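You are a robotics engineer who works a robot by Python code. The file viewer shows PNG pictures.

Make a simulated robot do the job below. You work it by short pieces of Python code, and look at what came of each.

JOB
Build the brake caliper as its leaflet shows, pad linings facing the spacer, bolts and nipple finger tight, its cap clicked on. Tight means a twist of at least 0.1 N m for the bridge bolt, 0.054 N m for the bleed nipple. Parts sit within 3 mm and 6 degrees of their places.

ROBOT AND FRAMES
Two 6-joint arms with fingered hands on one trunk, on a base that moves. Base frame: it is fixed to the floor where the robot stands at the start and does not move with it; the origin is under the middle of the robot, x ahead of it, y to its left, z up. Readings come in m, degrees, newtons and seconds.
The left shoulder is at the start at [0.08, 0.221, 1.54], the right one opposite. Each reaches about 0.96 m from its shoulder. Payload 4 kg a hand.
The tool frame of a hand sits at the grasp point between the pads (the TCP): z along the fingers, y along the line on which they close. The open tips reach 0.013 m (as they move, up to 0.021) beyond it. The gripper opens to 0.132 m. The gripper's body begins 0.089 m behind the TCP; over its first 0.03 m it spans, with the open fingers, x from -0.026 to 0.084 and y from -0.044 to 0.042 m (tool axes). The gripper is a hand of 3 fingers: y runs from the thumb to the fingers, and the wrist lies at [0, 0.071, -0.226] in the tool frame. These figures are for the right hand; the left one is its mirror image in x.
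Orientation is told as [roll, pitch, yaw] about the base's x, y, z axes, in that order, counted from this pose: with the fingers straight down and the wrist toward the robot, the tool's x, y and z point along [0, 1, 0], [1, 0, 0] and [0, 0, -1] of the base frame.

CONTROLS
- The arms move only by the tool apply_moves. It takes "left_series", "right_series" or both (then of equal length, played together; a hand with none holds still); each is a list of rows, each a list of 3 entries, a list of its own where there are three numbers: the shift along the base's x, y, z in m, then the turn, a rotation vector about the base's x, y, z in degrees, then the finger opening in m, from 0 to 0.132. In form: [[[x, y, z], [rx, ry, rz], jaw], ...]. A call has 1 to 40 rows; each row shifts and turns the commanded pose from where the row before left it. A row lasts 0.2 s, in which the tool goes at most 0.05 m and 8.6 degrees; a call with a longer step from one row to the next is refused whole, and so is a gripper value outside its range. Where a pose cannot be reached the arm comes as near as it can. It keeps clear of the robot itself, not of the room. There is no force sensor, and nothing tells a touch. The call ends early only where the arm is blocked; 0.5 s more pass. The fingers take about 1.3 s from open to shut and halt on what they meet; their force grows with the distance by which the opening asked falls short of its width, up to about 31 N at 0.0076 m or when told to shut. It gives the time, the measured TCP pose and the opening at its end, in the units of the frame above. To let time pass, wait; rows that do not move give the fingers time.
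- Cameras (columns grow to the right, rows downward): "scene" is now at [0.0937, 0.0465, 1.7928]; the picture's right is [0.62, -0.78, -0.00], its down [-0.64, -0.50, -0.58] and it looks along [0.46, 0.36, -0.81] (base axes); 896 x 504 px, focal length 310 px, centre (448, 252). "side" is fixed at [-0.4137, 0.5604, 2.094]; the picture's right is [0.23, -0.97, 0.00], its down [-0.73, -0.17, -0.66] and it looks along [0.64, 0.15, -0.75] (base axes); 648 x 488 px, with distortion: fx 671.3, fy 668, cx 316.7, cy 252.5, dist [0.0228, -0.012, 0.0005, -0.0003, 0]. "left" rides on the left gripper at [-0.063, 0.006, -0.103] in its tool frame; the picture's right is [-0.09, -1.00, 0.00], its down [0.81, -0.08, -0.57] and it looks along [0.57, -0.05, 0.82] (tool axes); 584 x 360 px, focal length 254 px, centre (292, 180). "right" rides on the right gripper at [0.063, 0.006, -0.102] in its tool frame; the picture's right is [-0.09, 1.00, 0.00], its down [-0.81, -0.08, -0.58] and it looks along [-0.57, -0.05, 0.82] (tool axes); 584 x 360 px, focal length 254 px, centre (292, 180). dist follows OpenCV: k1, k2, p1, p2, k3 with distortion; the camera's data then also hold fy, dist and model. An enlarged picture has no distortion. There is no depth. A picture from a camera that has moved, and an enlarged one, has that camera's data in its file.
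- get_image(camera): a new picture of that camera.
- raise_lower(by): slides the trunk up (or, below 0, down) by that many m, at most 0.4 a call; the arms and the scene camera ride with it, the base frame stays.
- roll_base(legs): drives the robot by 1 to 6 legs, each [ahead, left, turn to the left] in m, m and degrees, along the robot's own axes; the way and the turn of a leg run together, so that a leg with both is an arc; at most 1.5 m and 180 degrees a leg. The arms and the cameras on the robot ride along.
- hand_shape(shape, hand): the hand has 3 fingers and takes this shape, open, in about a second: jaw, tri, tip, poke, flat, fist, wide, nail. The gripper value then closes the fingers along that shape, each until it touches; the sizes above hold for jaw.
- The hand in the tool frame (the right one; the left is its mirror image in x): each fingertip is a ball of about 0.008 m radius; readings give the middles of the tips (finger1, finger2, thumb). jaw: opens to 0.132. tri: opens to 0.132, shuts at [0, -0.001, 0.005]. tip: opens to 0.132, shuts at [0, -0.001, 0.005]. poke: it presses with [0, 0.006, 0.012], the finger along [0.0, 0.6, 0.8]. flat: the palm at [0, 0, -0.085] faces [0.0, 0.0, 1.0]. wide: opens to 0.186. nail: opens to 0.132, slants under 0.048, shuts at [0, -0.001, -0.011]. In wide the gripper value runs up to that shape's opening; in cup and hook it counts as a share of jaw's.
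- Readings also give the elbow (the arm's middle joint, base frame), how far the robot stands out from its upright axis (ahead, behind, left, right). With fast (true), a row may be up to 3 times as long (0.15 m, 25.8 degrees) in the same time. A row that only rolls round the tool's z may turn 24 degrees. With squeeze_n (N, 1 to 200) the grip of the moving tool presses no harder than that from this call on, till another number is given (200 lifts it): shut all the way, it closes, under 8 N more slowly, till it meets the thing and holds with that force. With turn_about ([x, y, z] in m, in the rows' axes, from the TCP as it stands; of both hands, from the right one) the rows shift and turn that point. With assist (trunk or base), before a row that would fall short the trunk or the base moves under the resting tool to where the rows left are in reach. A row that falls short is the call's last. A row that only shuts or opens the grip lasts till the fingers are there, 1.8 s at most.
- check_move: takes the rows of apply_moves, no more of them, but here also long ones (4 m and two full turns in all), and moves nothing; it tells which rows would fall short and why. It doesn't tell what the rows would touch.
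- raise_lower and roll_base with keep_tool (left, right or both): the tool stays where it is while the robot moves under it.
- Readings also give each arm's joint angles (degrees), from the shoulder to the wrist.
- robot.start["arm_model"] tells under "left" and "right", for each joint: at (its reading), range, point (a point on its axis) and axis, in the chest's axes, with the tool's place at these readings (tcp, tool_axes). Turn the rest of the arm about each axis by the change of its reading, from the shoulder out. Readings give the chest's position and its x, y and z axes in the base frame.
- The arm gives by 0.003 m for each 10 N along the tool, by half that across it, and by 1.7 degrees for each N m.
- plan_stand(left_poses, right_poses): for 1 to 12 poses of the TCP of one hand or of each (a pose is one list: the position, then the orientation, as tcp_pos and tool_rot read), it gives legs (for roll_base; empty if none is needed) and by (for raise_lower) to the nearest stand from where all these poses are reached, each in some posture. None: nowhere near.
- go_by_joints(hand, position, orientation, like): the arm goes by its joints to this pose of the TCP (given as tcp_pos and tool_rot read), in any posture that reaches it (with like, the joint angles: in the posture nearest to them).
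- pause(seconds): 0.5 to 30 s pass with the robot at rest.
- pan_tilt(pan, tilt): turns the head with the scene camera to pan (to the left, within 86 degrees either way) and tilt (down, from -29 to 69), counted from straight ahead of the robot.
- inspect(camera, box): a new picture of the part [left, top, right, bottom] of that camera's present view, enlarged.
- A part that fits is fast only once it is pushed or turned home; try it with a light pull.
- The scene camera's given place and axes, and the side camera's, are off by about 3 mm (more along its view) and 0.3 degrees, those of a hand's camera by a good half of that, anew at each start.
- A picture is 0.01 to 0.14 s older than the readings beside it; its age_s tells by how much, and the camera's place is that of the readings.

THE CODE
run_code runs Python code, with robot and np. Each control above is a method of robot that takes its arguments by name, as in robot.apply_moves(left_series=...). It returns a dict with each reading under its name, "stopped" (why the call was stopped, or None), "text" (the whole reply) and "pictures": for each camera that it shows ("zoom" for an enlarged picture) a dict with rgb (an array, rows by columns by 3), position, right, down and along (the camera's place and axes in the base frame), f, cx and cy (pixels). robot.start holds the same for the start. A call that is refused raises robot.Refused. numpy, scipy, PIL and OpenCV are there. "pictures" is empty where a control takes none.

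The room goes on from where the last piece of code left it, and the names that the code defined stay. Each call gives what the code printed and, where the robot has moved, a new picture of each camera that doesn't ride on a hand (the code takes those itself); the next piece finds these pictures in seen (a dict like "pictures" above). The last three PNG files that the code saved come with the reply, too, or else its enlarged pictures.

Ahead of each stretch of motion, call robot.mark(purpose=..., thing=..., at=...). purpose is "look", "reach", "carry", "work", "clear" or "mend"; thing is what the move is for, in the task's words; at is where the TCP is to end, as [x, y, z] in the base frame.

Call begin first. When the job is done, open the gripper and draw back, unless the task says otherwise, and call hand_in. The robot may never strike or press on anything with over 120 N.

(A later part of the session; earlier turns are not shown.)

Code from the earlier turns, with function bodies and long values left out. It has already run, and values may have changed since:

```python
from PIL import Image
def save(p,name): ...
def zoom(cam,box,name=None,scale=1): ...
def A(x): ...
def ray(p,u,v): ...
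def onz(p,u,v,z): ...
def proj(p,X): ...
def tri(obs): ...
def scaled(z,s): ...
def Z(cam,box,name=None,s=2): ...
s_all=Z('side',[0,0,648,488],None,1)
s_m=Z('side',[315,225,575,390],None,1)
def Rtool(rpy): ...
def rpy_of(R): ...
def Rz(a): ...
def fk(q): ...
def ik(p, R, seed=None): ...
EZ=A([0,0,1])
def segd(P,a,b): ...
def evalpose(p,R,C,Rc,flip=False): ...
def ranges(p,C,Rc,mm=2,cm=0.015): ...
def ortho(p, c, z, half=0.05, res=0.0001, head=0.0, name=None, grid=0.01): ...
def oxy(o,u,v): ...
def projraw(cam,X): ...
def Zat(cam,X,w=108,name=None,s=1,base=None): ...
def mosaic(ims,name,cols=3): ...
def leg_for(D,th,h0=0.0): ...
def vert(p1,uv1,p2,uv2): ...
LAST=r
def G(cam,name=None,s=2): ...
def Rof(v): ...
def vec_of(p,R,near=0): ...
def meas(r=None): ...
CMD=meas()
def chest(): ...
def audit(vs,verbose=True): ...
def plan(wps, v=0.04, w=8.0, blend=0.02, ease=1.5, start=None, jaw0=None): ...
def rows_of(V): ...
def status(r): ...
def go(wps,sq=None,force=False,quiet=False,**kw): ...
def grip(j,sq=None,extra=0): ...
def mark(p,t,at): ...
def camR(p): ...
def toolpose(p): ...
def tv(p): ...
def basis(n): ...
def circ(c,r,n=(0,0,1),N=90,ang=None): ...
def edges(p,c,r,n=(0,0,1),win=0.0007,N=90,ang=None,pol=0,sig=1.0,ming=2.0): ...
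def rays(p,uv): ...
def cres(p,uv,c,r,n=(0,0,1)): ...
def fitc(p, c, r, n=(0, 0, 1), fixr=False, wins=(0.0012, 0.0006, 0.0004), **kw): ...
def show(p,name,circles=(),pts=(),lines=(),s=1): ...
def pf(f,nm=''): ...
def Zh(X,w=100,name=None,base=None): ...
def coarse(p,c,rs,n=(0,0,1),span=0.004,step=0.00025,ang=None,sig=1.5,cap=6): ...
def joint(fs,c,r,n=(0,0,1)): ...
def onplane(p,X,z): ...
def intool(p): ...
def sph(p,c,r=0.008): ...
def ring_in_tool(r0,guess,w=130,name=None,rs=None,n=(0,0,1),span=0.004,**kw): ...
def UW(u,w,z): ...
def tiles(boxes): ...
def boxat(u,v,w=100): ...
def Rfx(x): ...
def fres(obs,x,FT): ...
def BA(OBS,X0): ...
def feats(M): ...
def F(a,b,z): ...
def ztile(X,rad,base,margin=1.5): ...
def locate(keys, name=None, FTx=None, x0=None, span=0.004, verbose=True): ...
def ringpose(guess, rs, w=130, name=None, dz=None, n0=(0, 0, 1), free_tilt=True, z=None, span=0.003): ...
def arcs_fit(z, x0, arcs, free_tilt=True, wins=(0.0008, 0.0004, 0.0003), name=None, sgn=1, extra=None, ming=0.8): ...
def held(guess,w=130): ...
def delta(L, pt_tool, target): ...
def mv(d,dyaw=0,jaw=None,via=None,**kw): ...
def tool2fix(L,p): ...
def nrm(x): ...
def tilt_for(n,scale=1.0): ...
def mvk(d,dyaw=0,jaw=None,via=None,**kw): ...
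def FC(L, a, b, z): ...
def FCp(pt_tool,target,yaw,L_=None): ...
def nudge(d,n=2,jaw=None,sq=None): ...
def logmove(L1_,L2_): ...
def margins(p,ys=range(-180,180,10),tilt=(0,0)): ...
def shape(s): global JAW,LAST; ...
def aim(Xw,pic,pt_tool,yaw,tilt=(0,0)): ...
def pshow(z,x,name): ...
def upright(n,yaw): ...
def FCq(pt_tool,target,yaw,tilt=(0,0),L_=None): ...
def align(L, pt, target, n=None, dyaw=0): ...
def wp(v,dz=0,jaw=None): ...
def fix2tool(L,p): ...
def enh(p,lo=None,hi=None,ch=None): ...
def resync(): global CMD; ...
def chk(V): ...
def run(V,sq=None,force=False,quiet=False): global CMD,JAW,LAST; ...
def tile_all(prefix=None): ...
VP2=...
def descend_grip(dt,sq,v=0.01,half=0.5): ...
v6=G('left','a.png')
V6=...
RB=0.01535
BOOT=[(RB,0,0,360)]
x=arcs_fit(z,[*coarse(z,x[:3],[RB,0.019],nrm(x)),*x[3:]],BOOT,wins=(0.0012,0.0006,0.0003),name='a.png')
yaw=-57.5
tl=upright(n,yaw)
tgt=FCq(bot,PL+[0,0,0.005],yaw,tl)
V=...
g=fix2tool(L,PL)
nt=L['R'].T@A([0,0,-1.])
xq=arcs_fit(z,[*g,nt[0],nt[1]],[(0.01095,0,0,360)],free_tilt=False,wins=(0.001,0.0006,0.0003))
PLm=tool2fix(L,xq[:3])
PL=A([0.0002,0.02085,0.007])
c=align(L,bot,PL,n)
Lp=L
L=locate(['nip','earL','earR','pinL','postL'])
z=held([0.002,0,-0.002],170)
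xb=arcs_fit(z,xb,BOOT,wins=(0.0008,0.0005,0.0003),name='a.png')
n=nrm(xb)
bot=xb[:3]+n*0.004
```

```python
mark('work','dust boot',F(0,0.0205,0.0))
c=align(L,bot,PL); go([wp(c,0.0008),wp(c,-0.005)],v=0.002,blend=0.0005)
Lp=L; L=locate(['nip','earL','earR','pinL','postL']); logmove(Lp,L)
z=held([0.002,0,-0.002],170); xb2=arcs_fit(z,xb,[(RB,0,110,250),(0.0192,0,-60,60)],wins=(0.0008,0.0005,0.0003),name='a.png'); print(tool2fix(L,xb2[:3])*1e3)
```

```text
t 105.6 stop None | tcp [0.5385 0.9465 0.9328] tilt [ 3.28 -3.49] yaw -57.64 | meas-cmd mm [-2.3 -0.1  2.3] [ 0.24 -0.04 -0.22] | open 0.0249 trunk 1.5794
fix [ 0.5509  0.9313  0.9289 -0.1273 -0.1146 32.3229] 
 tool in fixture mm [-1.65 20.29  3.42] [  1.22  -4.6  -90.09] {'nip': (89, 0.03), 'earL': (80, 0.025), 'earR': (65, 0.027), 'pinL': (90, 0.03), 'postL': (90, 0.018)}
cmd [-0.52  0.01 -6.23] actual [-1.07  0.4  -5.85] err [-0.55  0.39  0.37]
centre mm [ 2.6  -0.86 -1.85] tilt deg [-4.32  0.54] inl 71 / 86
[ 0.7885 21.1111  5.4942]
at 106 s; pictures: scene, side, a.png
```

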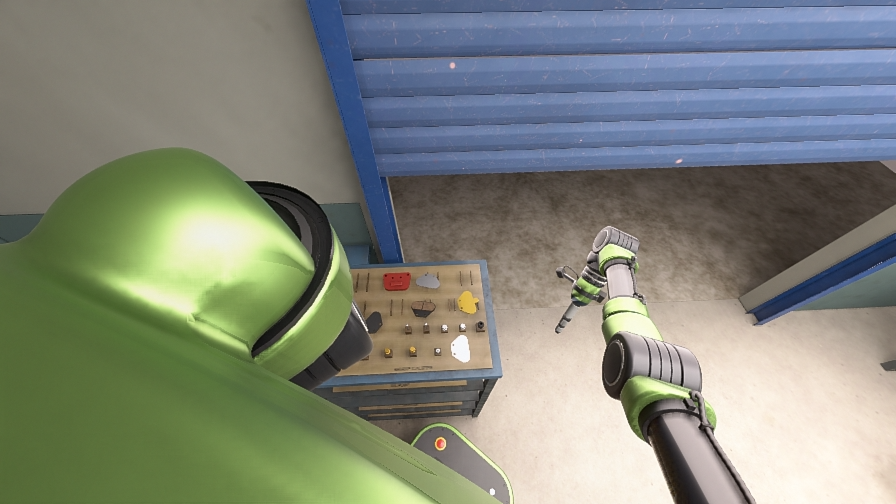

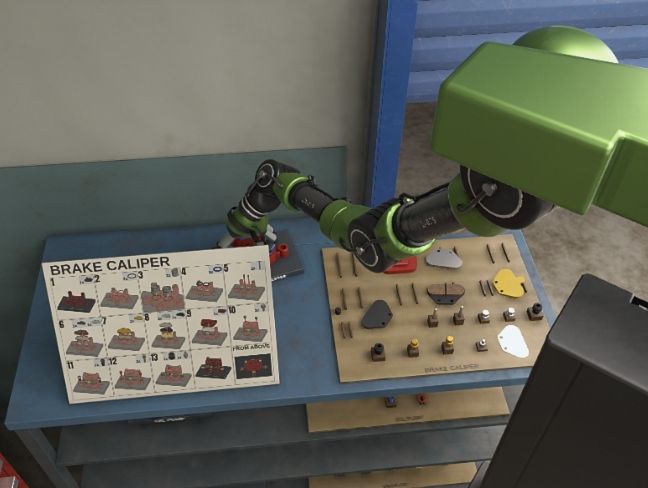

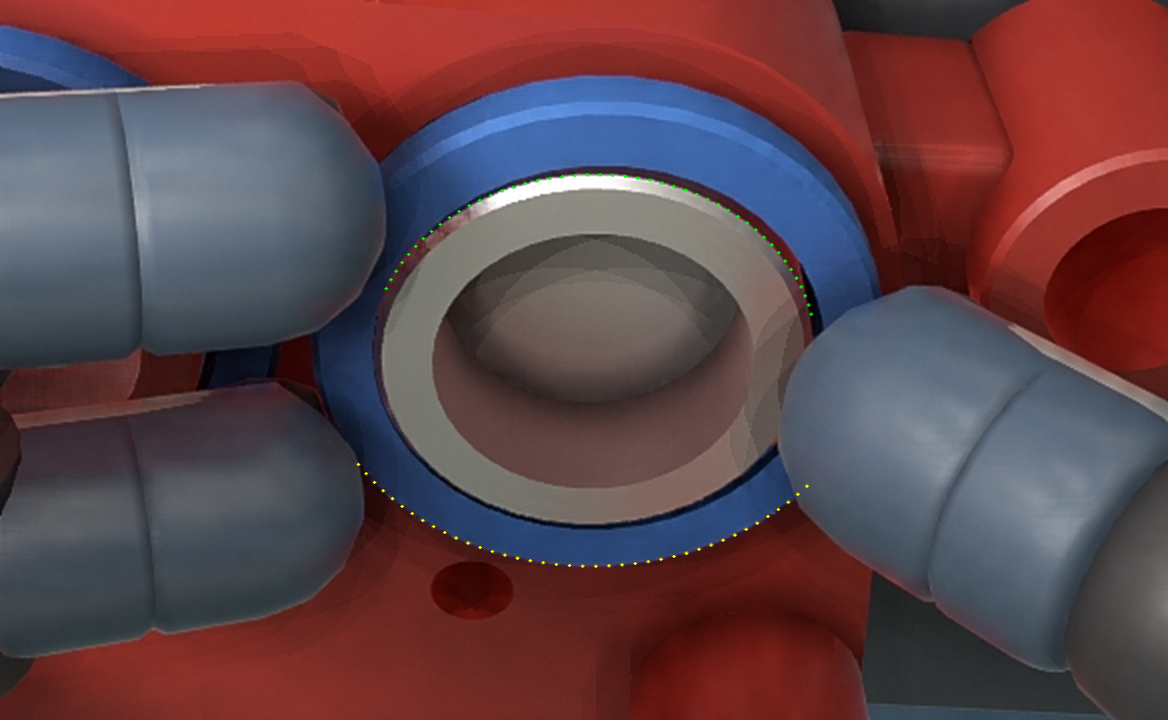

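```python
mark('clear','dust boot',CMD); grip(0.033); L0=L
z=held([0.002,0,0.0],220); save(scaled(z,2),'a.png')
def fix_show(L,z,items,name): show(scaled(z,2),name,[(fix2tool(L,c),r,L['R'].T@EZ) for c,r in items])
L=locate(['nip','earL','earR','pinL','postL'])
fix_show(L,z,[([0.0002,0.0208,0.004],0.0192),([0.0002,0.0208,0.0],0.0195)],'a.png')
# pins from the views I already have
for nm,uv6,ss,uvs in [('pin1',(400,303),s_m,(301,248)),('pin2',(333,415),s_m,(366,243))]:
    X,e=tri([(v6,uv6[0]/2,uv6[1]/2),(VP2['pin1'] if nm=='pin1' else v6,*((0,0) if nm=='pin1' else (0,0)))][:1]+[(ss,*uvs)]); print(nm,X,e)
mosaic([VP2['pin1']['rgb'],VP2['pin2']['rgb'],V6['pins']['rgb'],VP2['gp2']['rgb']],'b.png',2)
```

```text
t 106.6 stop None | tcp [0.5383 0.9478 0.9329] tilt [ 3.35 -3.44] yaw -57.74 | meas-cmd mm [-2.5  1.2  2.4] [ 0.32  0.01 -0.33] | open 0.0319 trunk 1.5793
fix [ 0.5503  0.9314  0.9282 -0.1856 -0.1611 32.3981] 
 tool in fixture mm [-1.9  21.04  2.83] [  1.19  -4.62 -90.04] {'nip': (90, 0.036), 'earL': (65, 0.026), 'earR': (58, 0.03), 'pinL': (90, 0.032), 'postL': (90, 0.023)}
pin1 [0.4706 0.5131 0.9471] [0.0012, 0.0012]
pin2 [0.4891 0.4597 0.9458] [0.0015, 0.0015]
at 107 s; pictures: scene, side, a.png, b.png
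```

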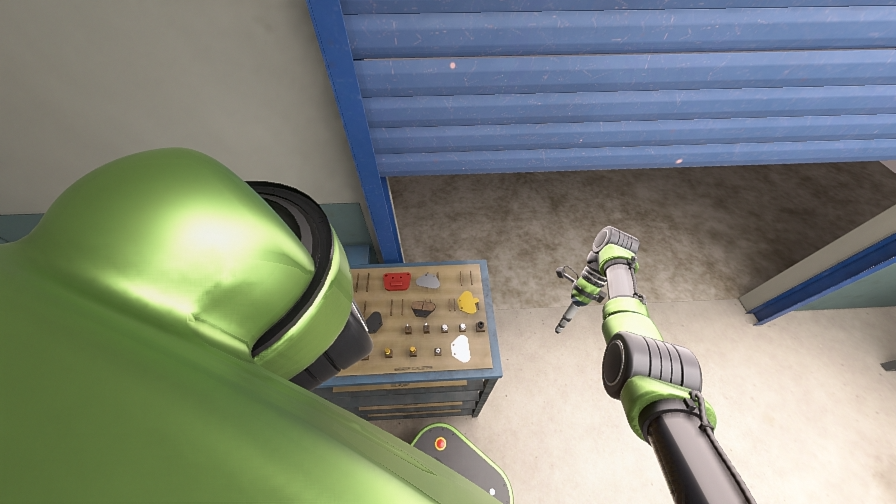

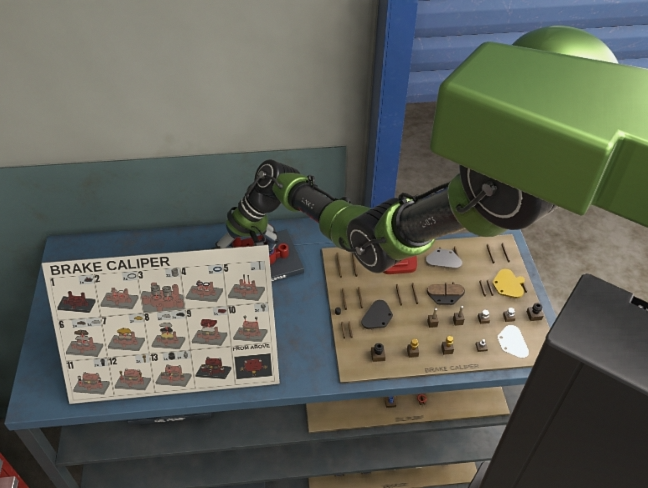

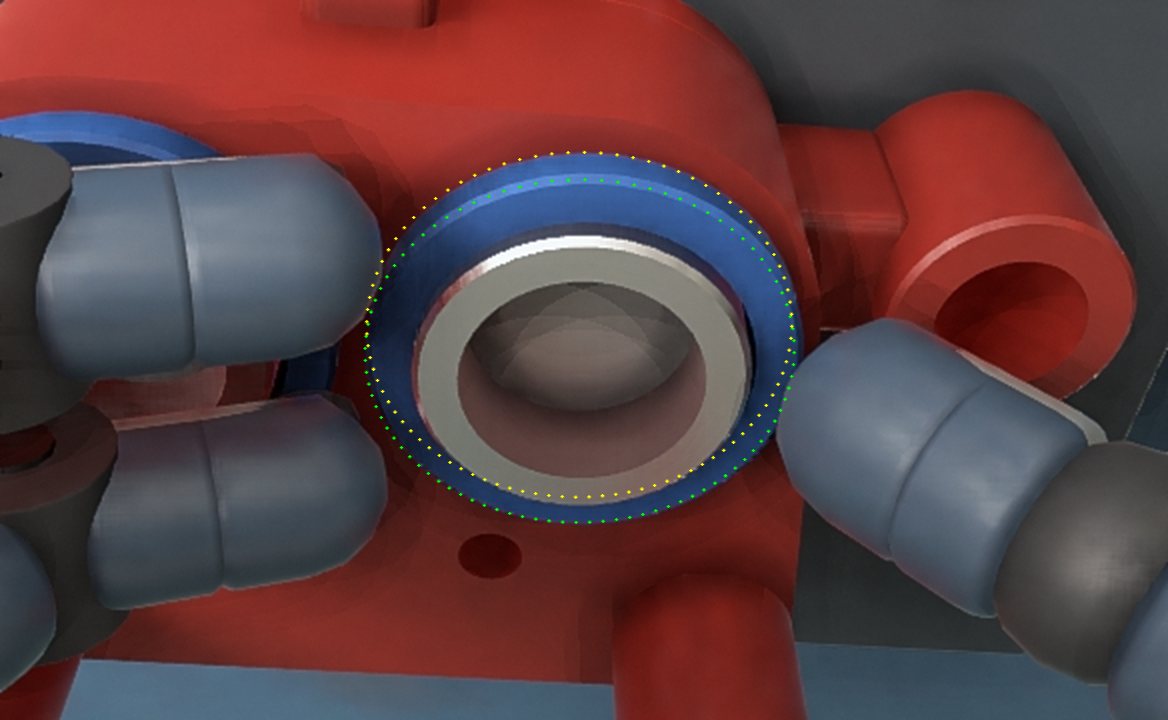

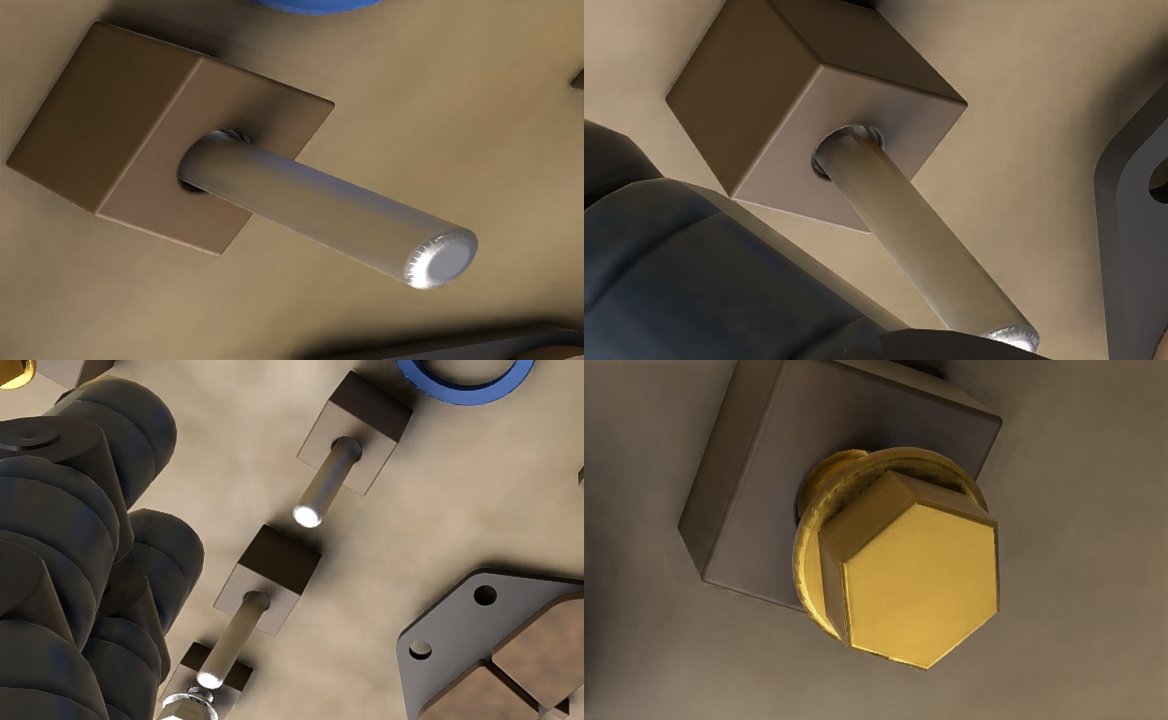

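```python
X,e=tri([(VP2['pin1'],447,259),(V6['pins'],307,516-360)]); print(X,e); PIN1=X
X,e=tri([(VP2['pin1'],211,161),(V6['pins'],346,449-360)]); print('block hole',X,e)
mark('reach','pad pin',PIN1)
V=plan([(CMD[0],CMD[1],0.985,-58),(*UW(0.74,0.52,1.0),-75),(PIN1[0]+0.003,PIN1[1],0.99,-88)],blend=0.05,v=0.045)
print(len(V),audit(V),chk(V)); run(V); shape('tip'); print(LAST['left_fingertips'])
V=plan([(CMD[0],CMD[1],0.968,-88,0.016)],v=0.01); V=np.r_[V,[V[-1]]]; run(V); print(LAST['left_fingertips'])
v8=G('left','a.png')
```

```text
[0.4704 0.5119 0.9431] [0.0003, 0.0003]
block hole [0.4702 0.5117 0.9093] [0.0002, 0.0002]
12 {'joint': (15.654, 11), 'elbow': (48.913, 0), 'leaf': (0.077, 0), 'camleaf': (0.071, 2), 'post': (0.071, 4), 'wall': (0.078, 0)} ok
t 109.6 stop None | tcp [0.4703 0.5131 0.9918] tilt [ 0.3  -0.09] yaw -88.0 | meas-cmd mm [-3.1  1.2  1.8] [ 0.3  -0.09 -0.  ] | open 0.0328 trunk 1.5788
t 110.5 stop None | tcp [0.4705 0.5131 0.9917] tilt [ 0.  -0.1] yaw -88.0 | meas-cmd mm [-2.9  1.2  1.7] [ 0.  -0.1  0. ] | open 0.1299 trunk 1.5788
[[-0.0126, 0.0706, 0.0071], [0.012, 0.0699, 0.0063], [0.0002, -0.0736, 0.0048]]
t 112.8 stop None | tcp [0.4714 0.5125 0.9706] tilt [ 0.  -0.1] yaw -88.0 | meas-cmd mm [-2.   0.6  2.6] [ 0.  -0.1  0. ] | open 0.0216 trunk 1.5788
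[[-0.0128, 0.0177, 0.0057], [0.0119, 0.0201, 0.005], [-0.0006, -0.0192, 0.0039]]
at 113 s; pictures: scene, side, a.png
```

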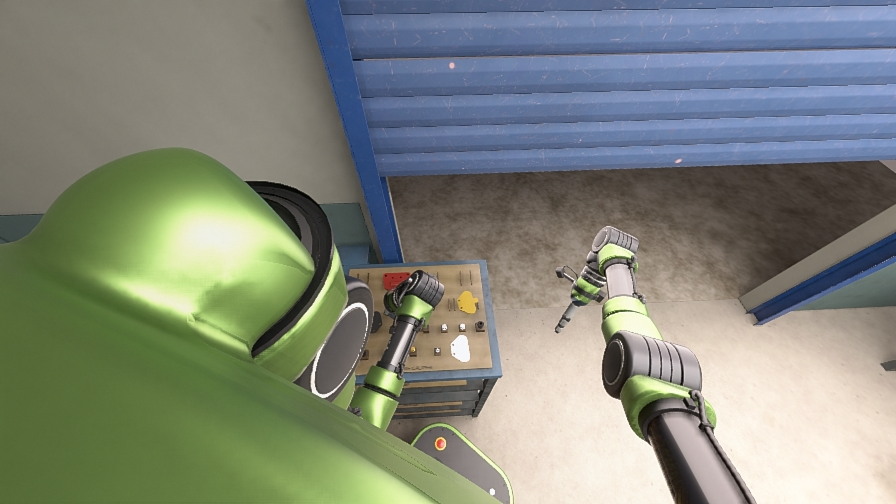

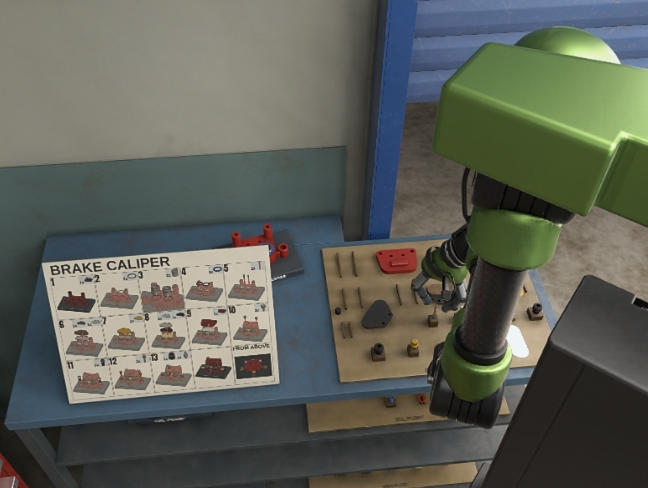

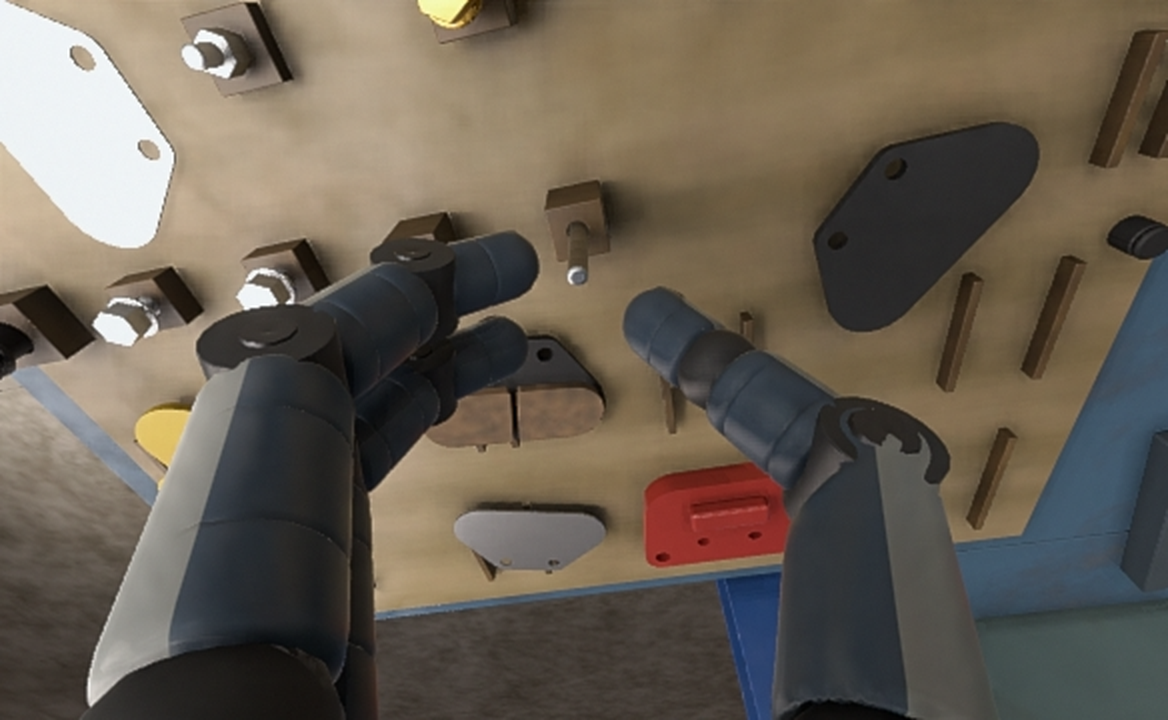

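```python
z8=Z('left',boxat(288,122,98),None,1); save(scaled(z8,2),'a.png')
V8=dict(padB=Z('left',[395,45,535,175],None,1),shim2=Z('left',[0,0,130,130],None,1),nip=Z('left',boxat(115,25,98),None,1),bolts=Z('left',boxat(95,150,160),None,1))
for p,uv in [(z8,None)]:
    c=onz(v8,288.3,137.5,0.9431); f=fitc(z8,c,0.002,wins=(0.0005,0.0003),N=40); pf(f)
    c=onz(v8,288.5,115,0.9093); c=coarse(z8,c,[0.0038],span=0.002); f2=fitc(z8,c,0.0038,wins=(0.0006,0.0004),ang=np.arange(150,390,4.)); pf(f2)
show(scaled(z8,2),'b.png',[(f['c'],f['r']),(f['c']-[0,0,0.001],0.003),(f2['c'],f2['r']),(f2['c'],0.003)]);
print(LAST['left_fingertips'],tv(v8))
```

```text
[0.4697 0.5102 0.9431] r 2.07 mm 24 29 sd 0.068
 [0.4697 0.5102 0.9093] r 3.50 mm 39 42 sd 0.040
[[-0.0128, 0.0177, 0.0057], [0.0119, 0.0201, 0.005], [-0.0006, -0.0192, 0.0039]] [  0.4706   0.5125   0.9685   0.068   -0.1891 -88.1397]
at 113 s; pictures: a.png, b.png
```

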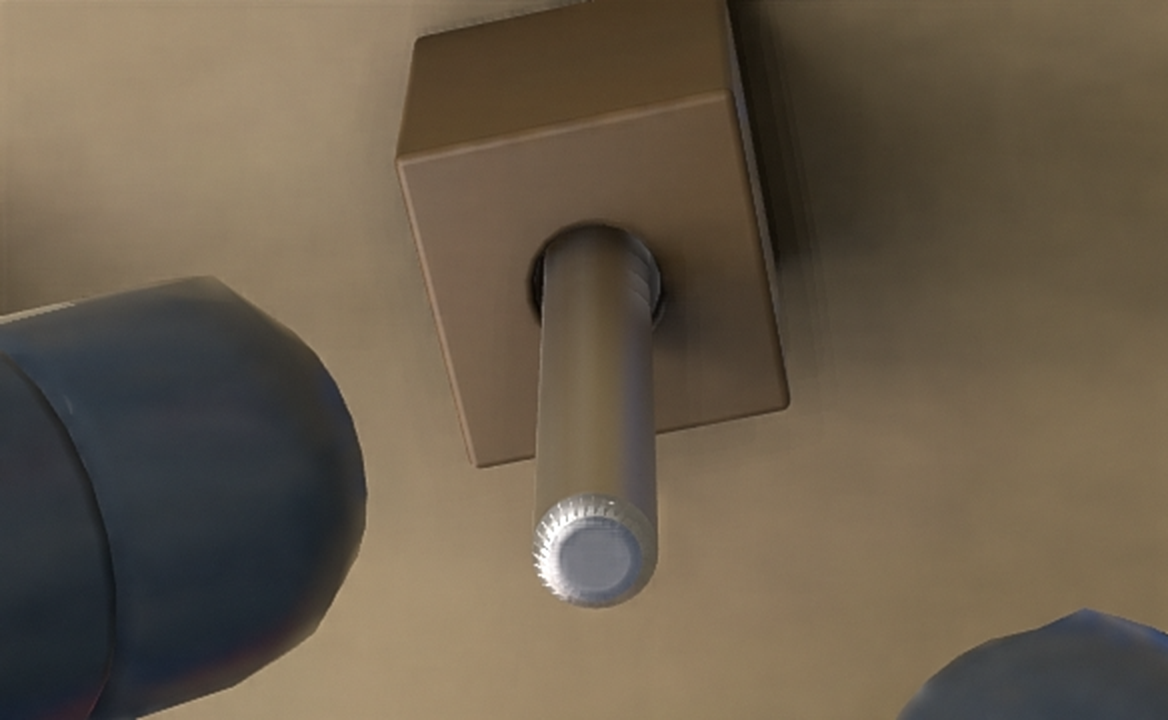

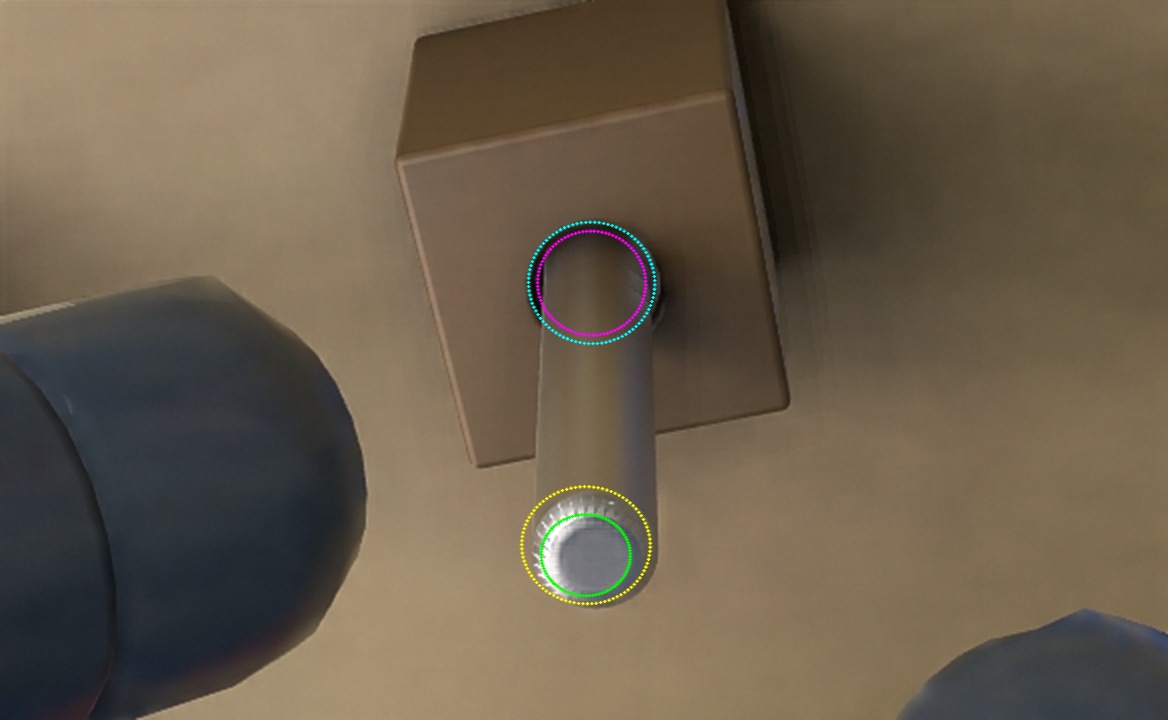

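```python
z8s=scaled(z8,2); top=onz(z8s,597,558,0.9431); t,R=toolpose(v8); pt=R.T@(top-t); print(pt*1e3)
PING=A([-0.0049,-0.0005,-0.0012])
dt=pt-PING; d=Rof(CMD)@dt
mvk(d,via=Rof(CMD)@(dt*[1,1,0.45]),jaw=0.012,v=0.01,blend=0.004); print(LAST['left_fingertips'])
z=held([-0.004,0,0.008],130); zs=scaled(z,2)
show(zs,'a.png',[(PING,0.002),(PING+[0,0,0.0338],0.0036)]);
```

```text
[-0.954   1.6841 25.4132]
t 114.2 stop None | tcp [0.4766 0.5092 0.9429] tilt [ 0.  -0.1] yaw -88.0 | meas-cmd mm [-0.9 -0.7  1.5] [ 0.  -0.1  0. ] | open 0.0123 trunk 1.5788
[[-0.0121, 0.0118, 0.0044], [0.0127, 0.0135, 0.004], [0.0003, -0.0124, 0.0025]]
at 114 s; pictures: scene, side, a.png
```

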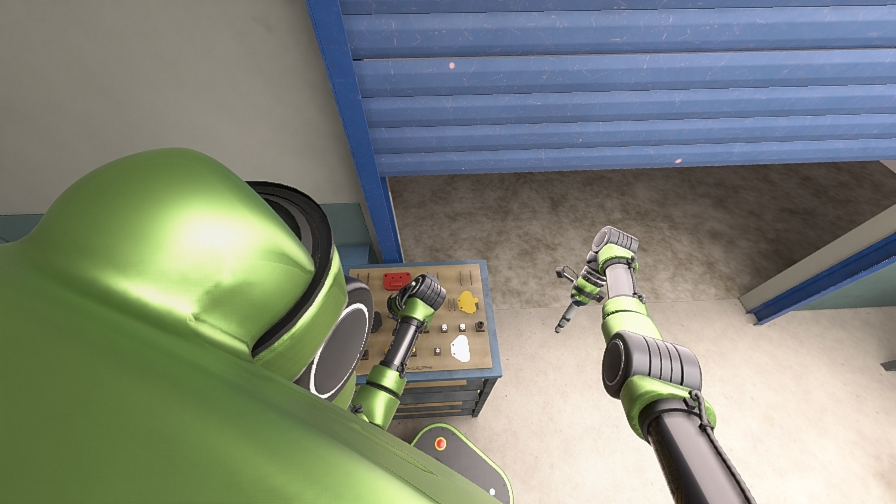

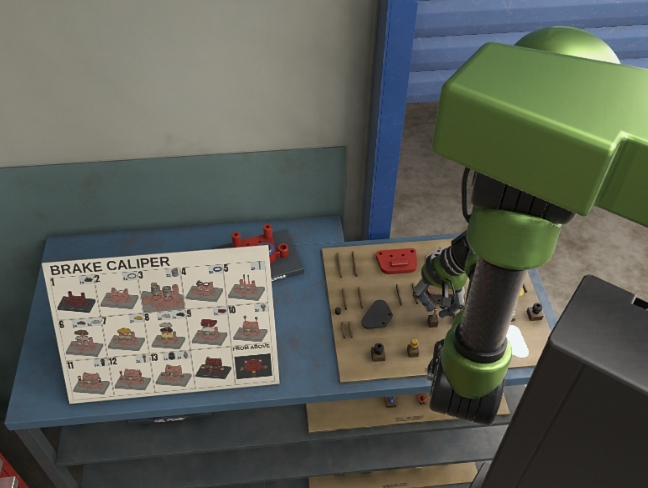

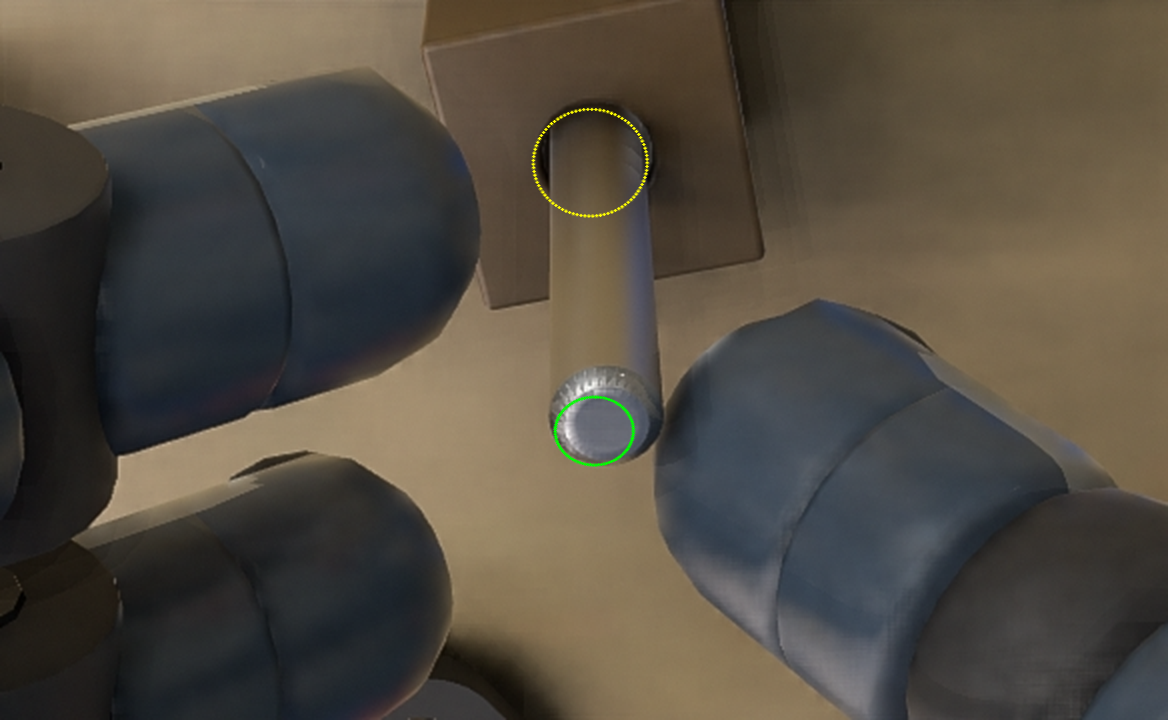

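```python
grip(0.0,sq=8,extra=1); print(LAST['left_fingertips'])
z=held([-0.004,0,0.008],130); zs=scaled(z,2)
show(zs,'a.png',[(PING,0.002),(PING+[0,0,0.0338],0.0036)]);
```

```text
t 115.8 stop None | tcp [0.4765 0.5096 0.9426] tilt [ 0.  -0.1] yaw -88.0 | meas-cmd mm [-1.  -0.3  1.2] [ 0.  -0.1  0. ] | open 0.0003 trunk 1.5788
[[-0.0126, 0.0067, 0.0044], [0.0119, 0.0049, 0.0047], [-0.0003, -0.0075, 0.0037]]
at 116 s; pictures: scene, side, a.png
```

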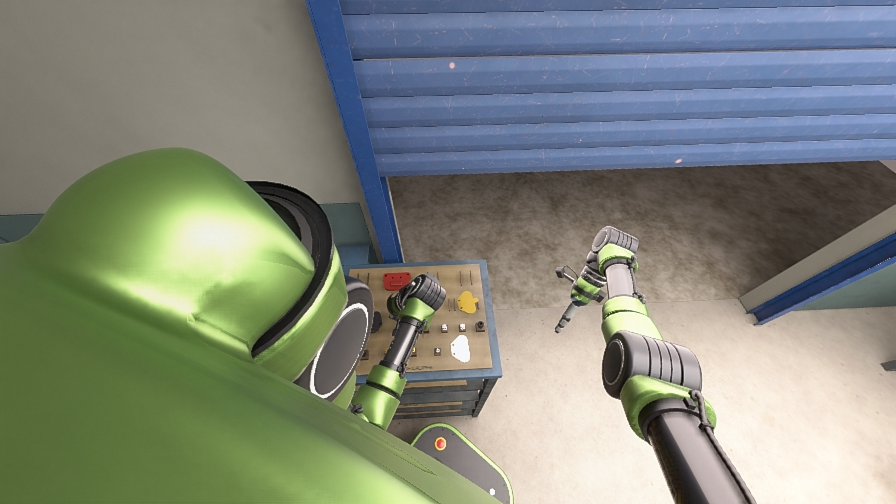

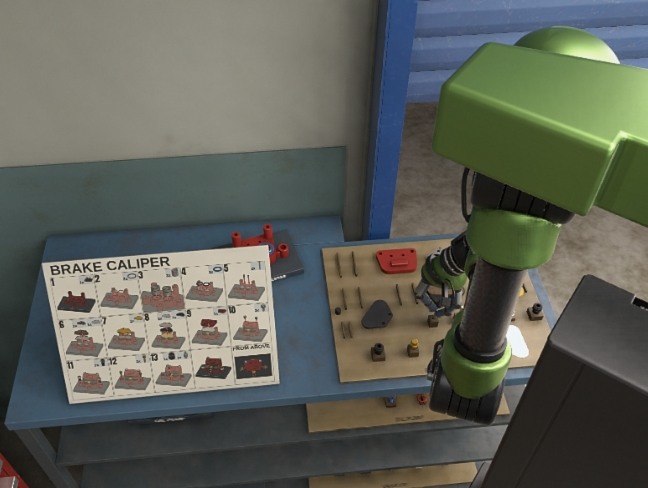

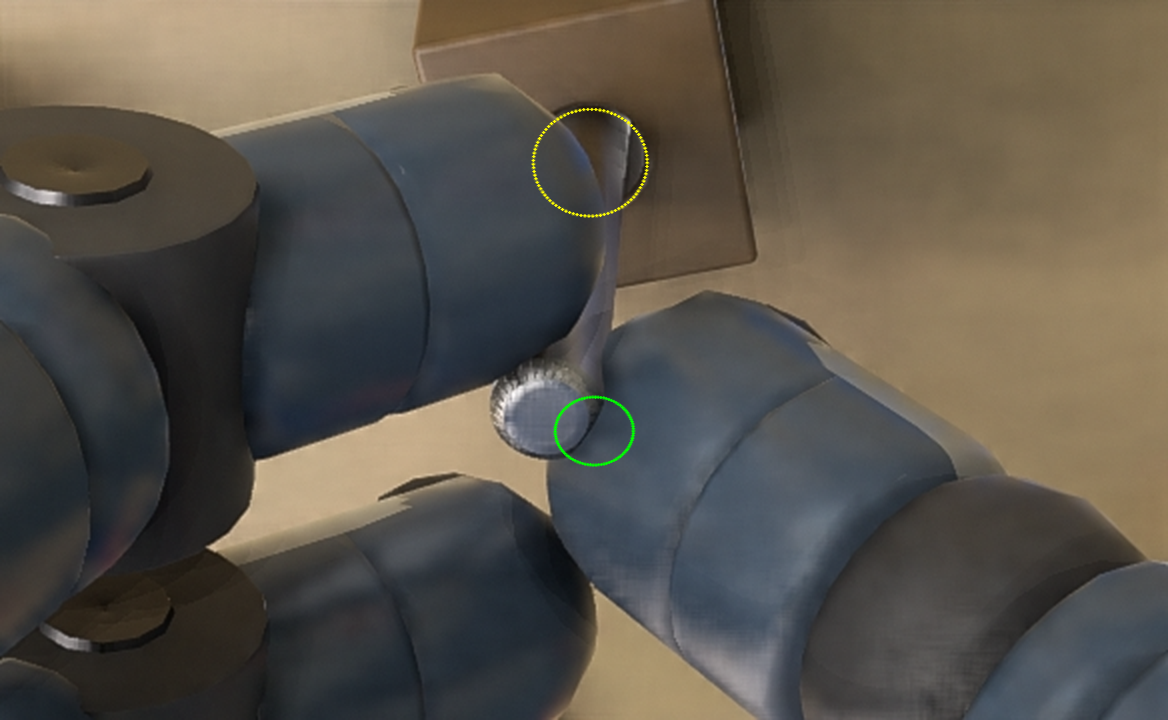

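```python
mark('carry','pad pin',F(0.029,0.014,0.04))
d=Rof(CMD)@A([-0.0003,0.0018,-0.028]); mvk(d,v=0.006,ease=1); print(LAST['left_fingertips'])
z=held([-0.004,0,0.022],130); zs=scaled(z,2); save(zs,'a.png')
zsd=Zat('side',CMD[:3]-[0,0,0.02],108,'b.png',2,base=s_all)
g=G('scene'); zsc=Zat('scene',CMD[:3]-[0,0,0.02],150,'c.png',1.5,base=g)
```

```text
t 117.3 stop None | tcp [0.4755 0.5081 0.9716] tilt [ 0.1 -0.1] yaw -88.0 | meas-cmd mm [-1.7  0.   2.2] [ 0.1 -0.1 -0. ] | open 0.0 trunk 1.5788
[[-0.0114, 0.007, 0.0064], [0.0119, 0.0049, 0.0047], [-0.0003, -0.0075, 0.0037]]
at 117 s; pictures: scene, side, a.png, b.png, c.png
```

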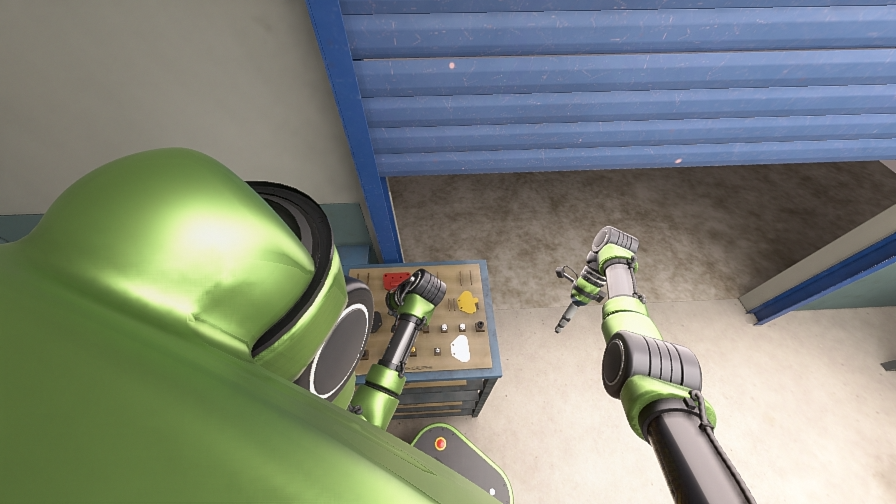

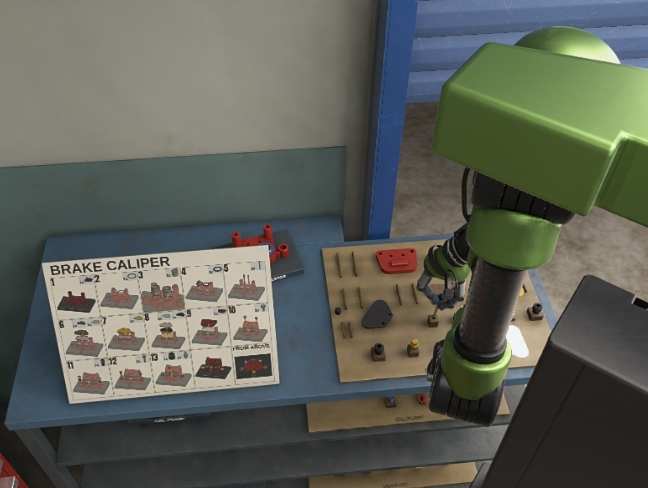

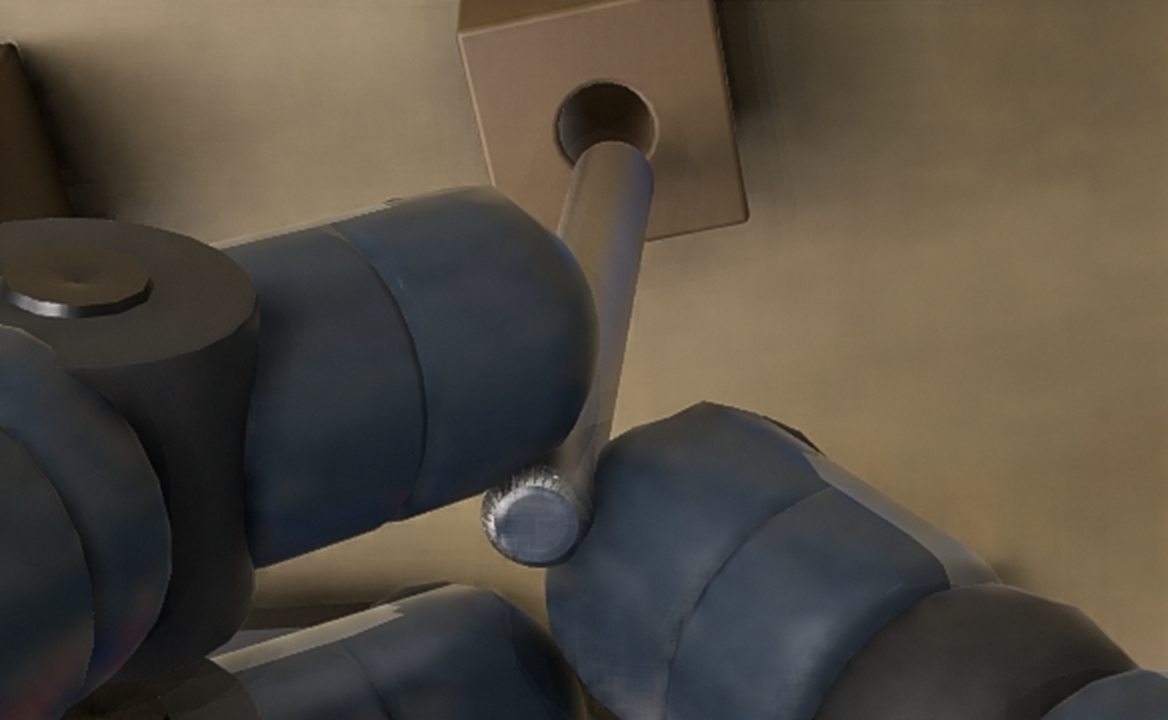

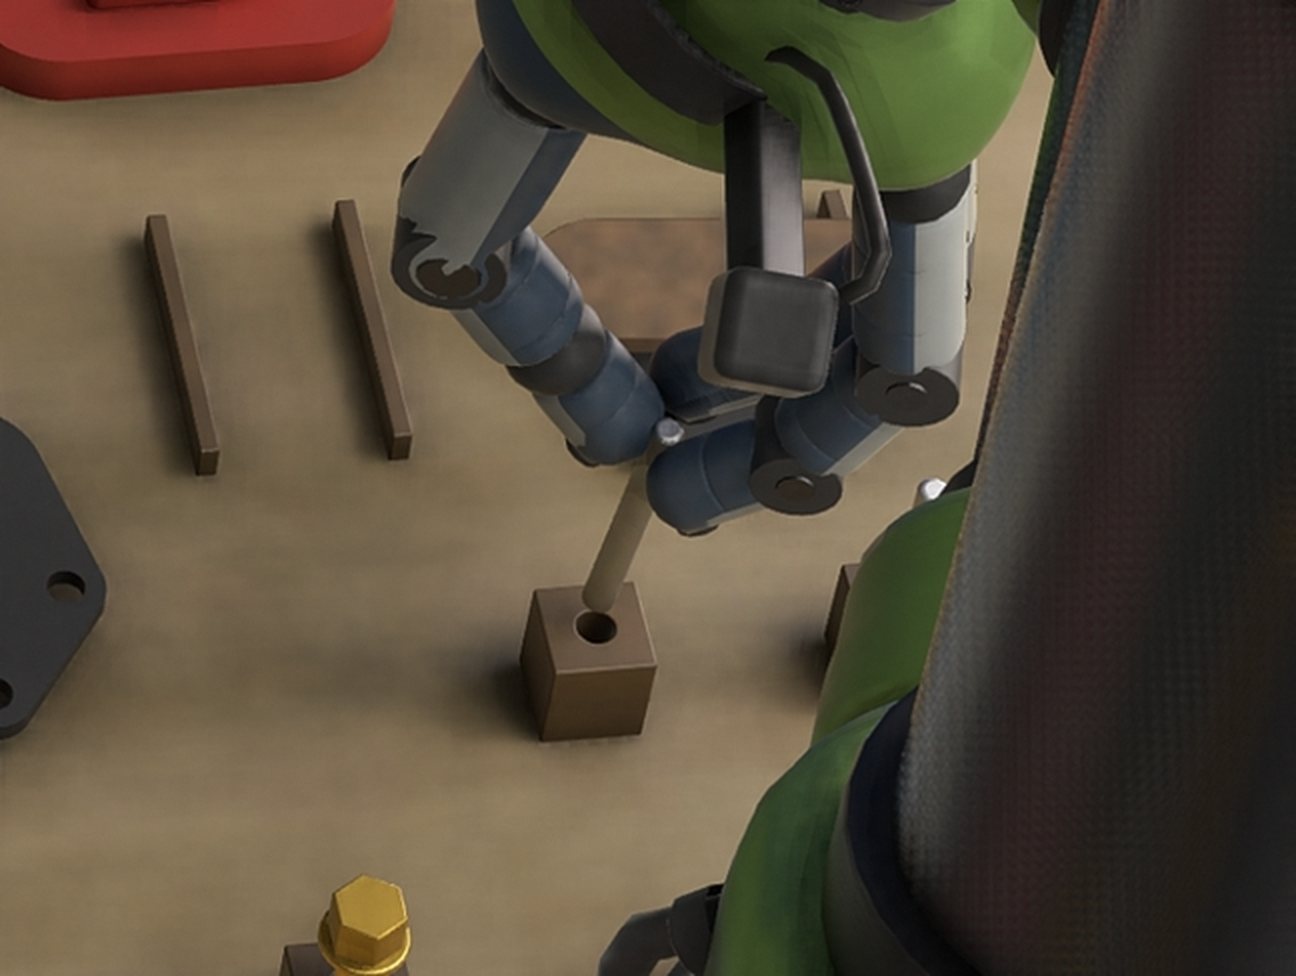

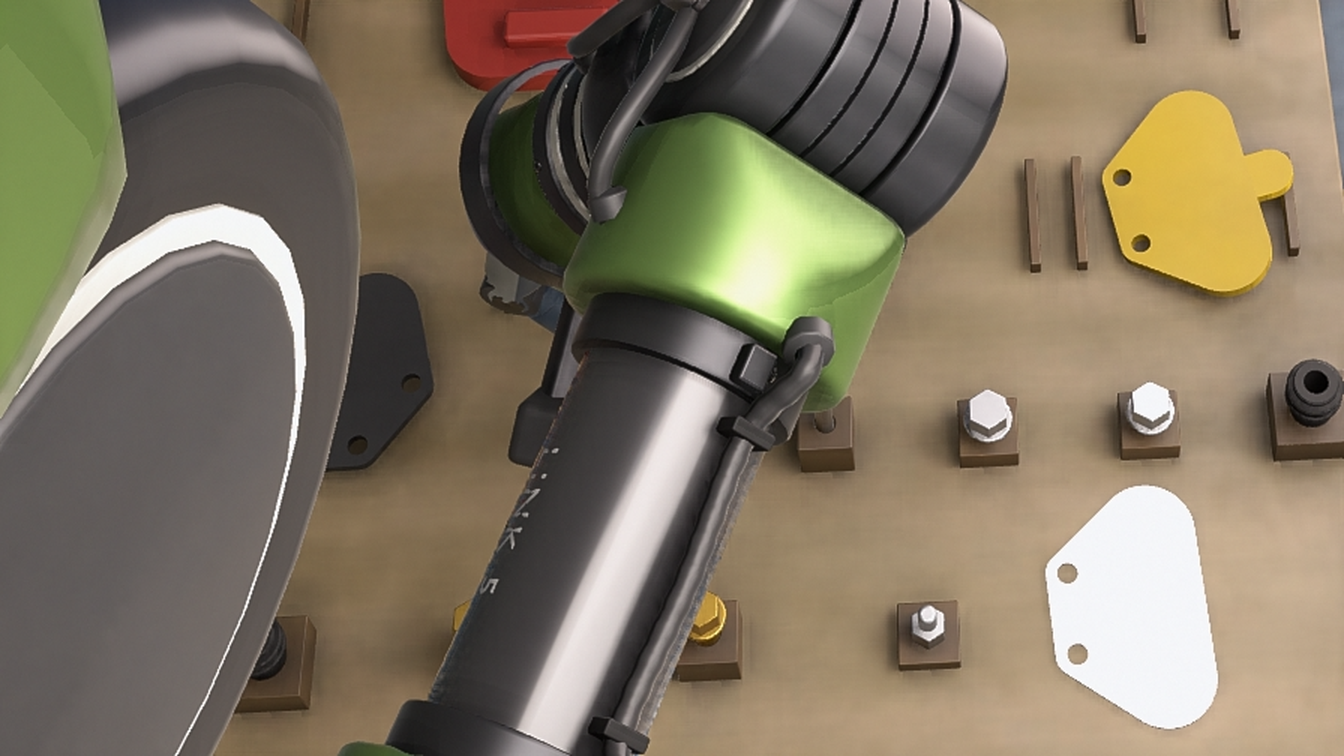

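```python
b=G('left'); t,R=toolpose(b)
def world(zt,b):
    q=dict(zt)
    for k in ('position','right','down','along'): q[k]=b[k]
    return q
zw=world(zs,b)
fh=fitc(zw,onz(zw,607,128,0.9093),0.0037,wins=(0.0006,0.0004),ang=np.arange(60,300,4.)); pf(fh,'hole hand')
fs=fitc(zsd,onz(zsd,596,627,0.915),0.0037,wins=(0.0008,0.0005)); pf(fs,'hole side')
o,dd=ray(zsd,*proj(zsd,fs['c'])); sh=(fh['c']-o); sh=sh-dd*(sh@dd); print('side shift',sh)
zsd2=dict(zsd); zsd2['position']=zsd['position']+sh
def crop(p,u,v,h=70,s=6):
    im=p['rgb'][max(0,v-h):v+h,max(0,u-h):u+h]; return np.array(Image.fromarray(im).resize((im.shape[1]*s//2,im.shape[0]*s//2),Image.BICUBIC))
T,e=tri([(zw,537,523),(zsd2,670,431)]); B,e2=tri([(zw,613,181),(zsd2,599,597)]); print(R.T@(T-t)*1e3,e,R.T@(B-t)*1e3,e2,np.linalg.norm(T-B))
def pinshow(p,T,B,name,r=0.0029):
    n=(B-T)/np.linalg.norm(B-T); return show(p,name,[(T,r-0.0009,n,30),(T+n*0.001,r,n,30),(B-n*0.001,r,n,30),(B,r-0.0009,n,30)])
a=pinshow(zw,T,B,None); c=pinshow(zsd2,T,B,None)
mosaic([np.array(Image.fromarray(a[60:620,430:720]).resize((580,1120),Image.BICUBIC)),np.array(Image.fromarray(c[400:660,560:700]).resize((600,1114),Image.BICUBIC))],'a.png',2)
```

```text
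hole hand [0.4709 0.512  0.9093] r 3.73 mm 51 59 sd 0.058
hole side [0.4718 0.5124 0.915 ] r 3.60 mm 80 90 sd 0.051
side shift [-0.0032 -0.0002 -0.0024]
[-6.5627  2.7965 -2.4527] [0.0003, 0.0003] [-3.9278 -2.3751 51.9261] [0.0, 0.0] 0.05468760000294272
at 117 s; pictures: a.png
```

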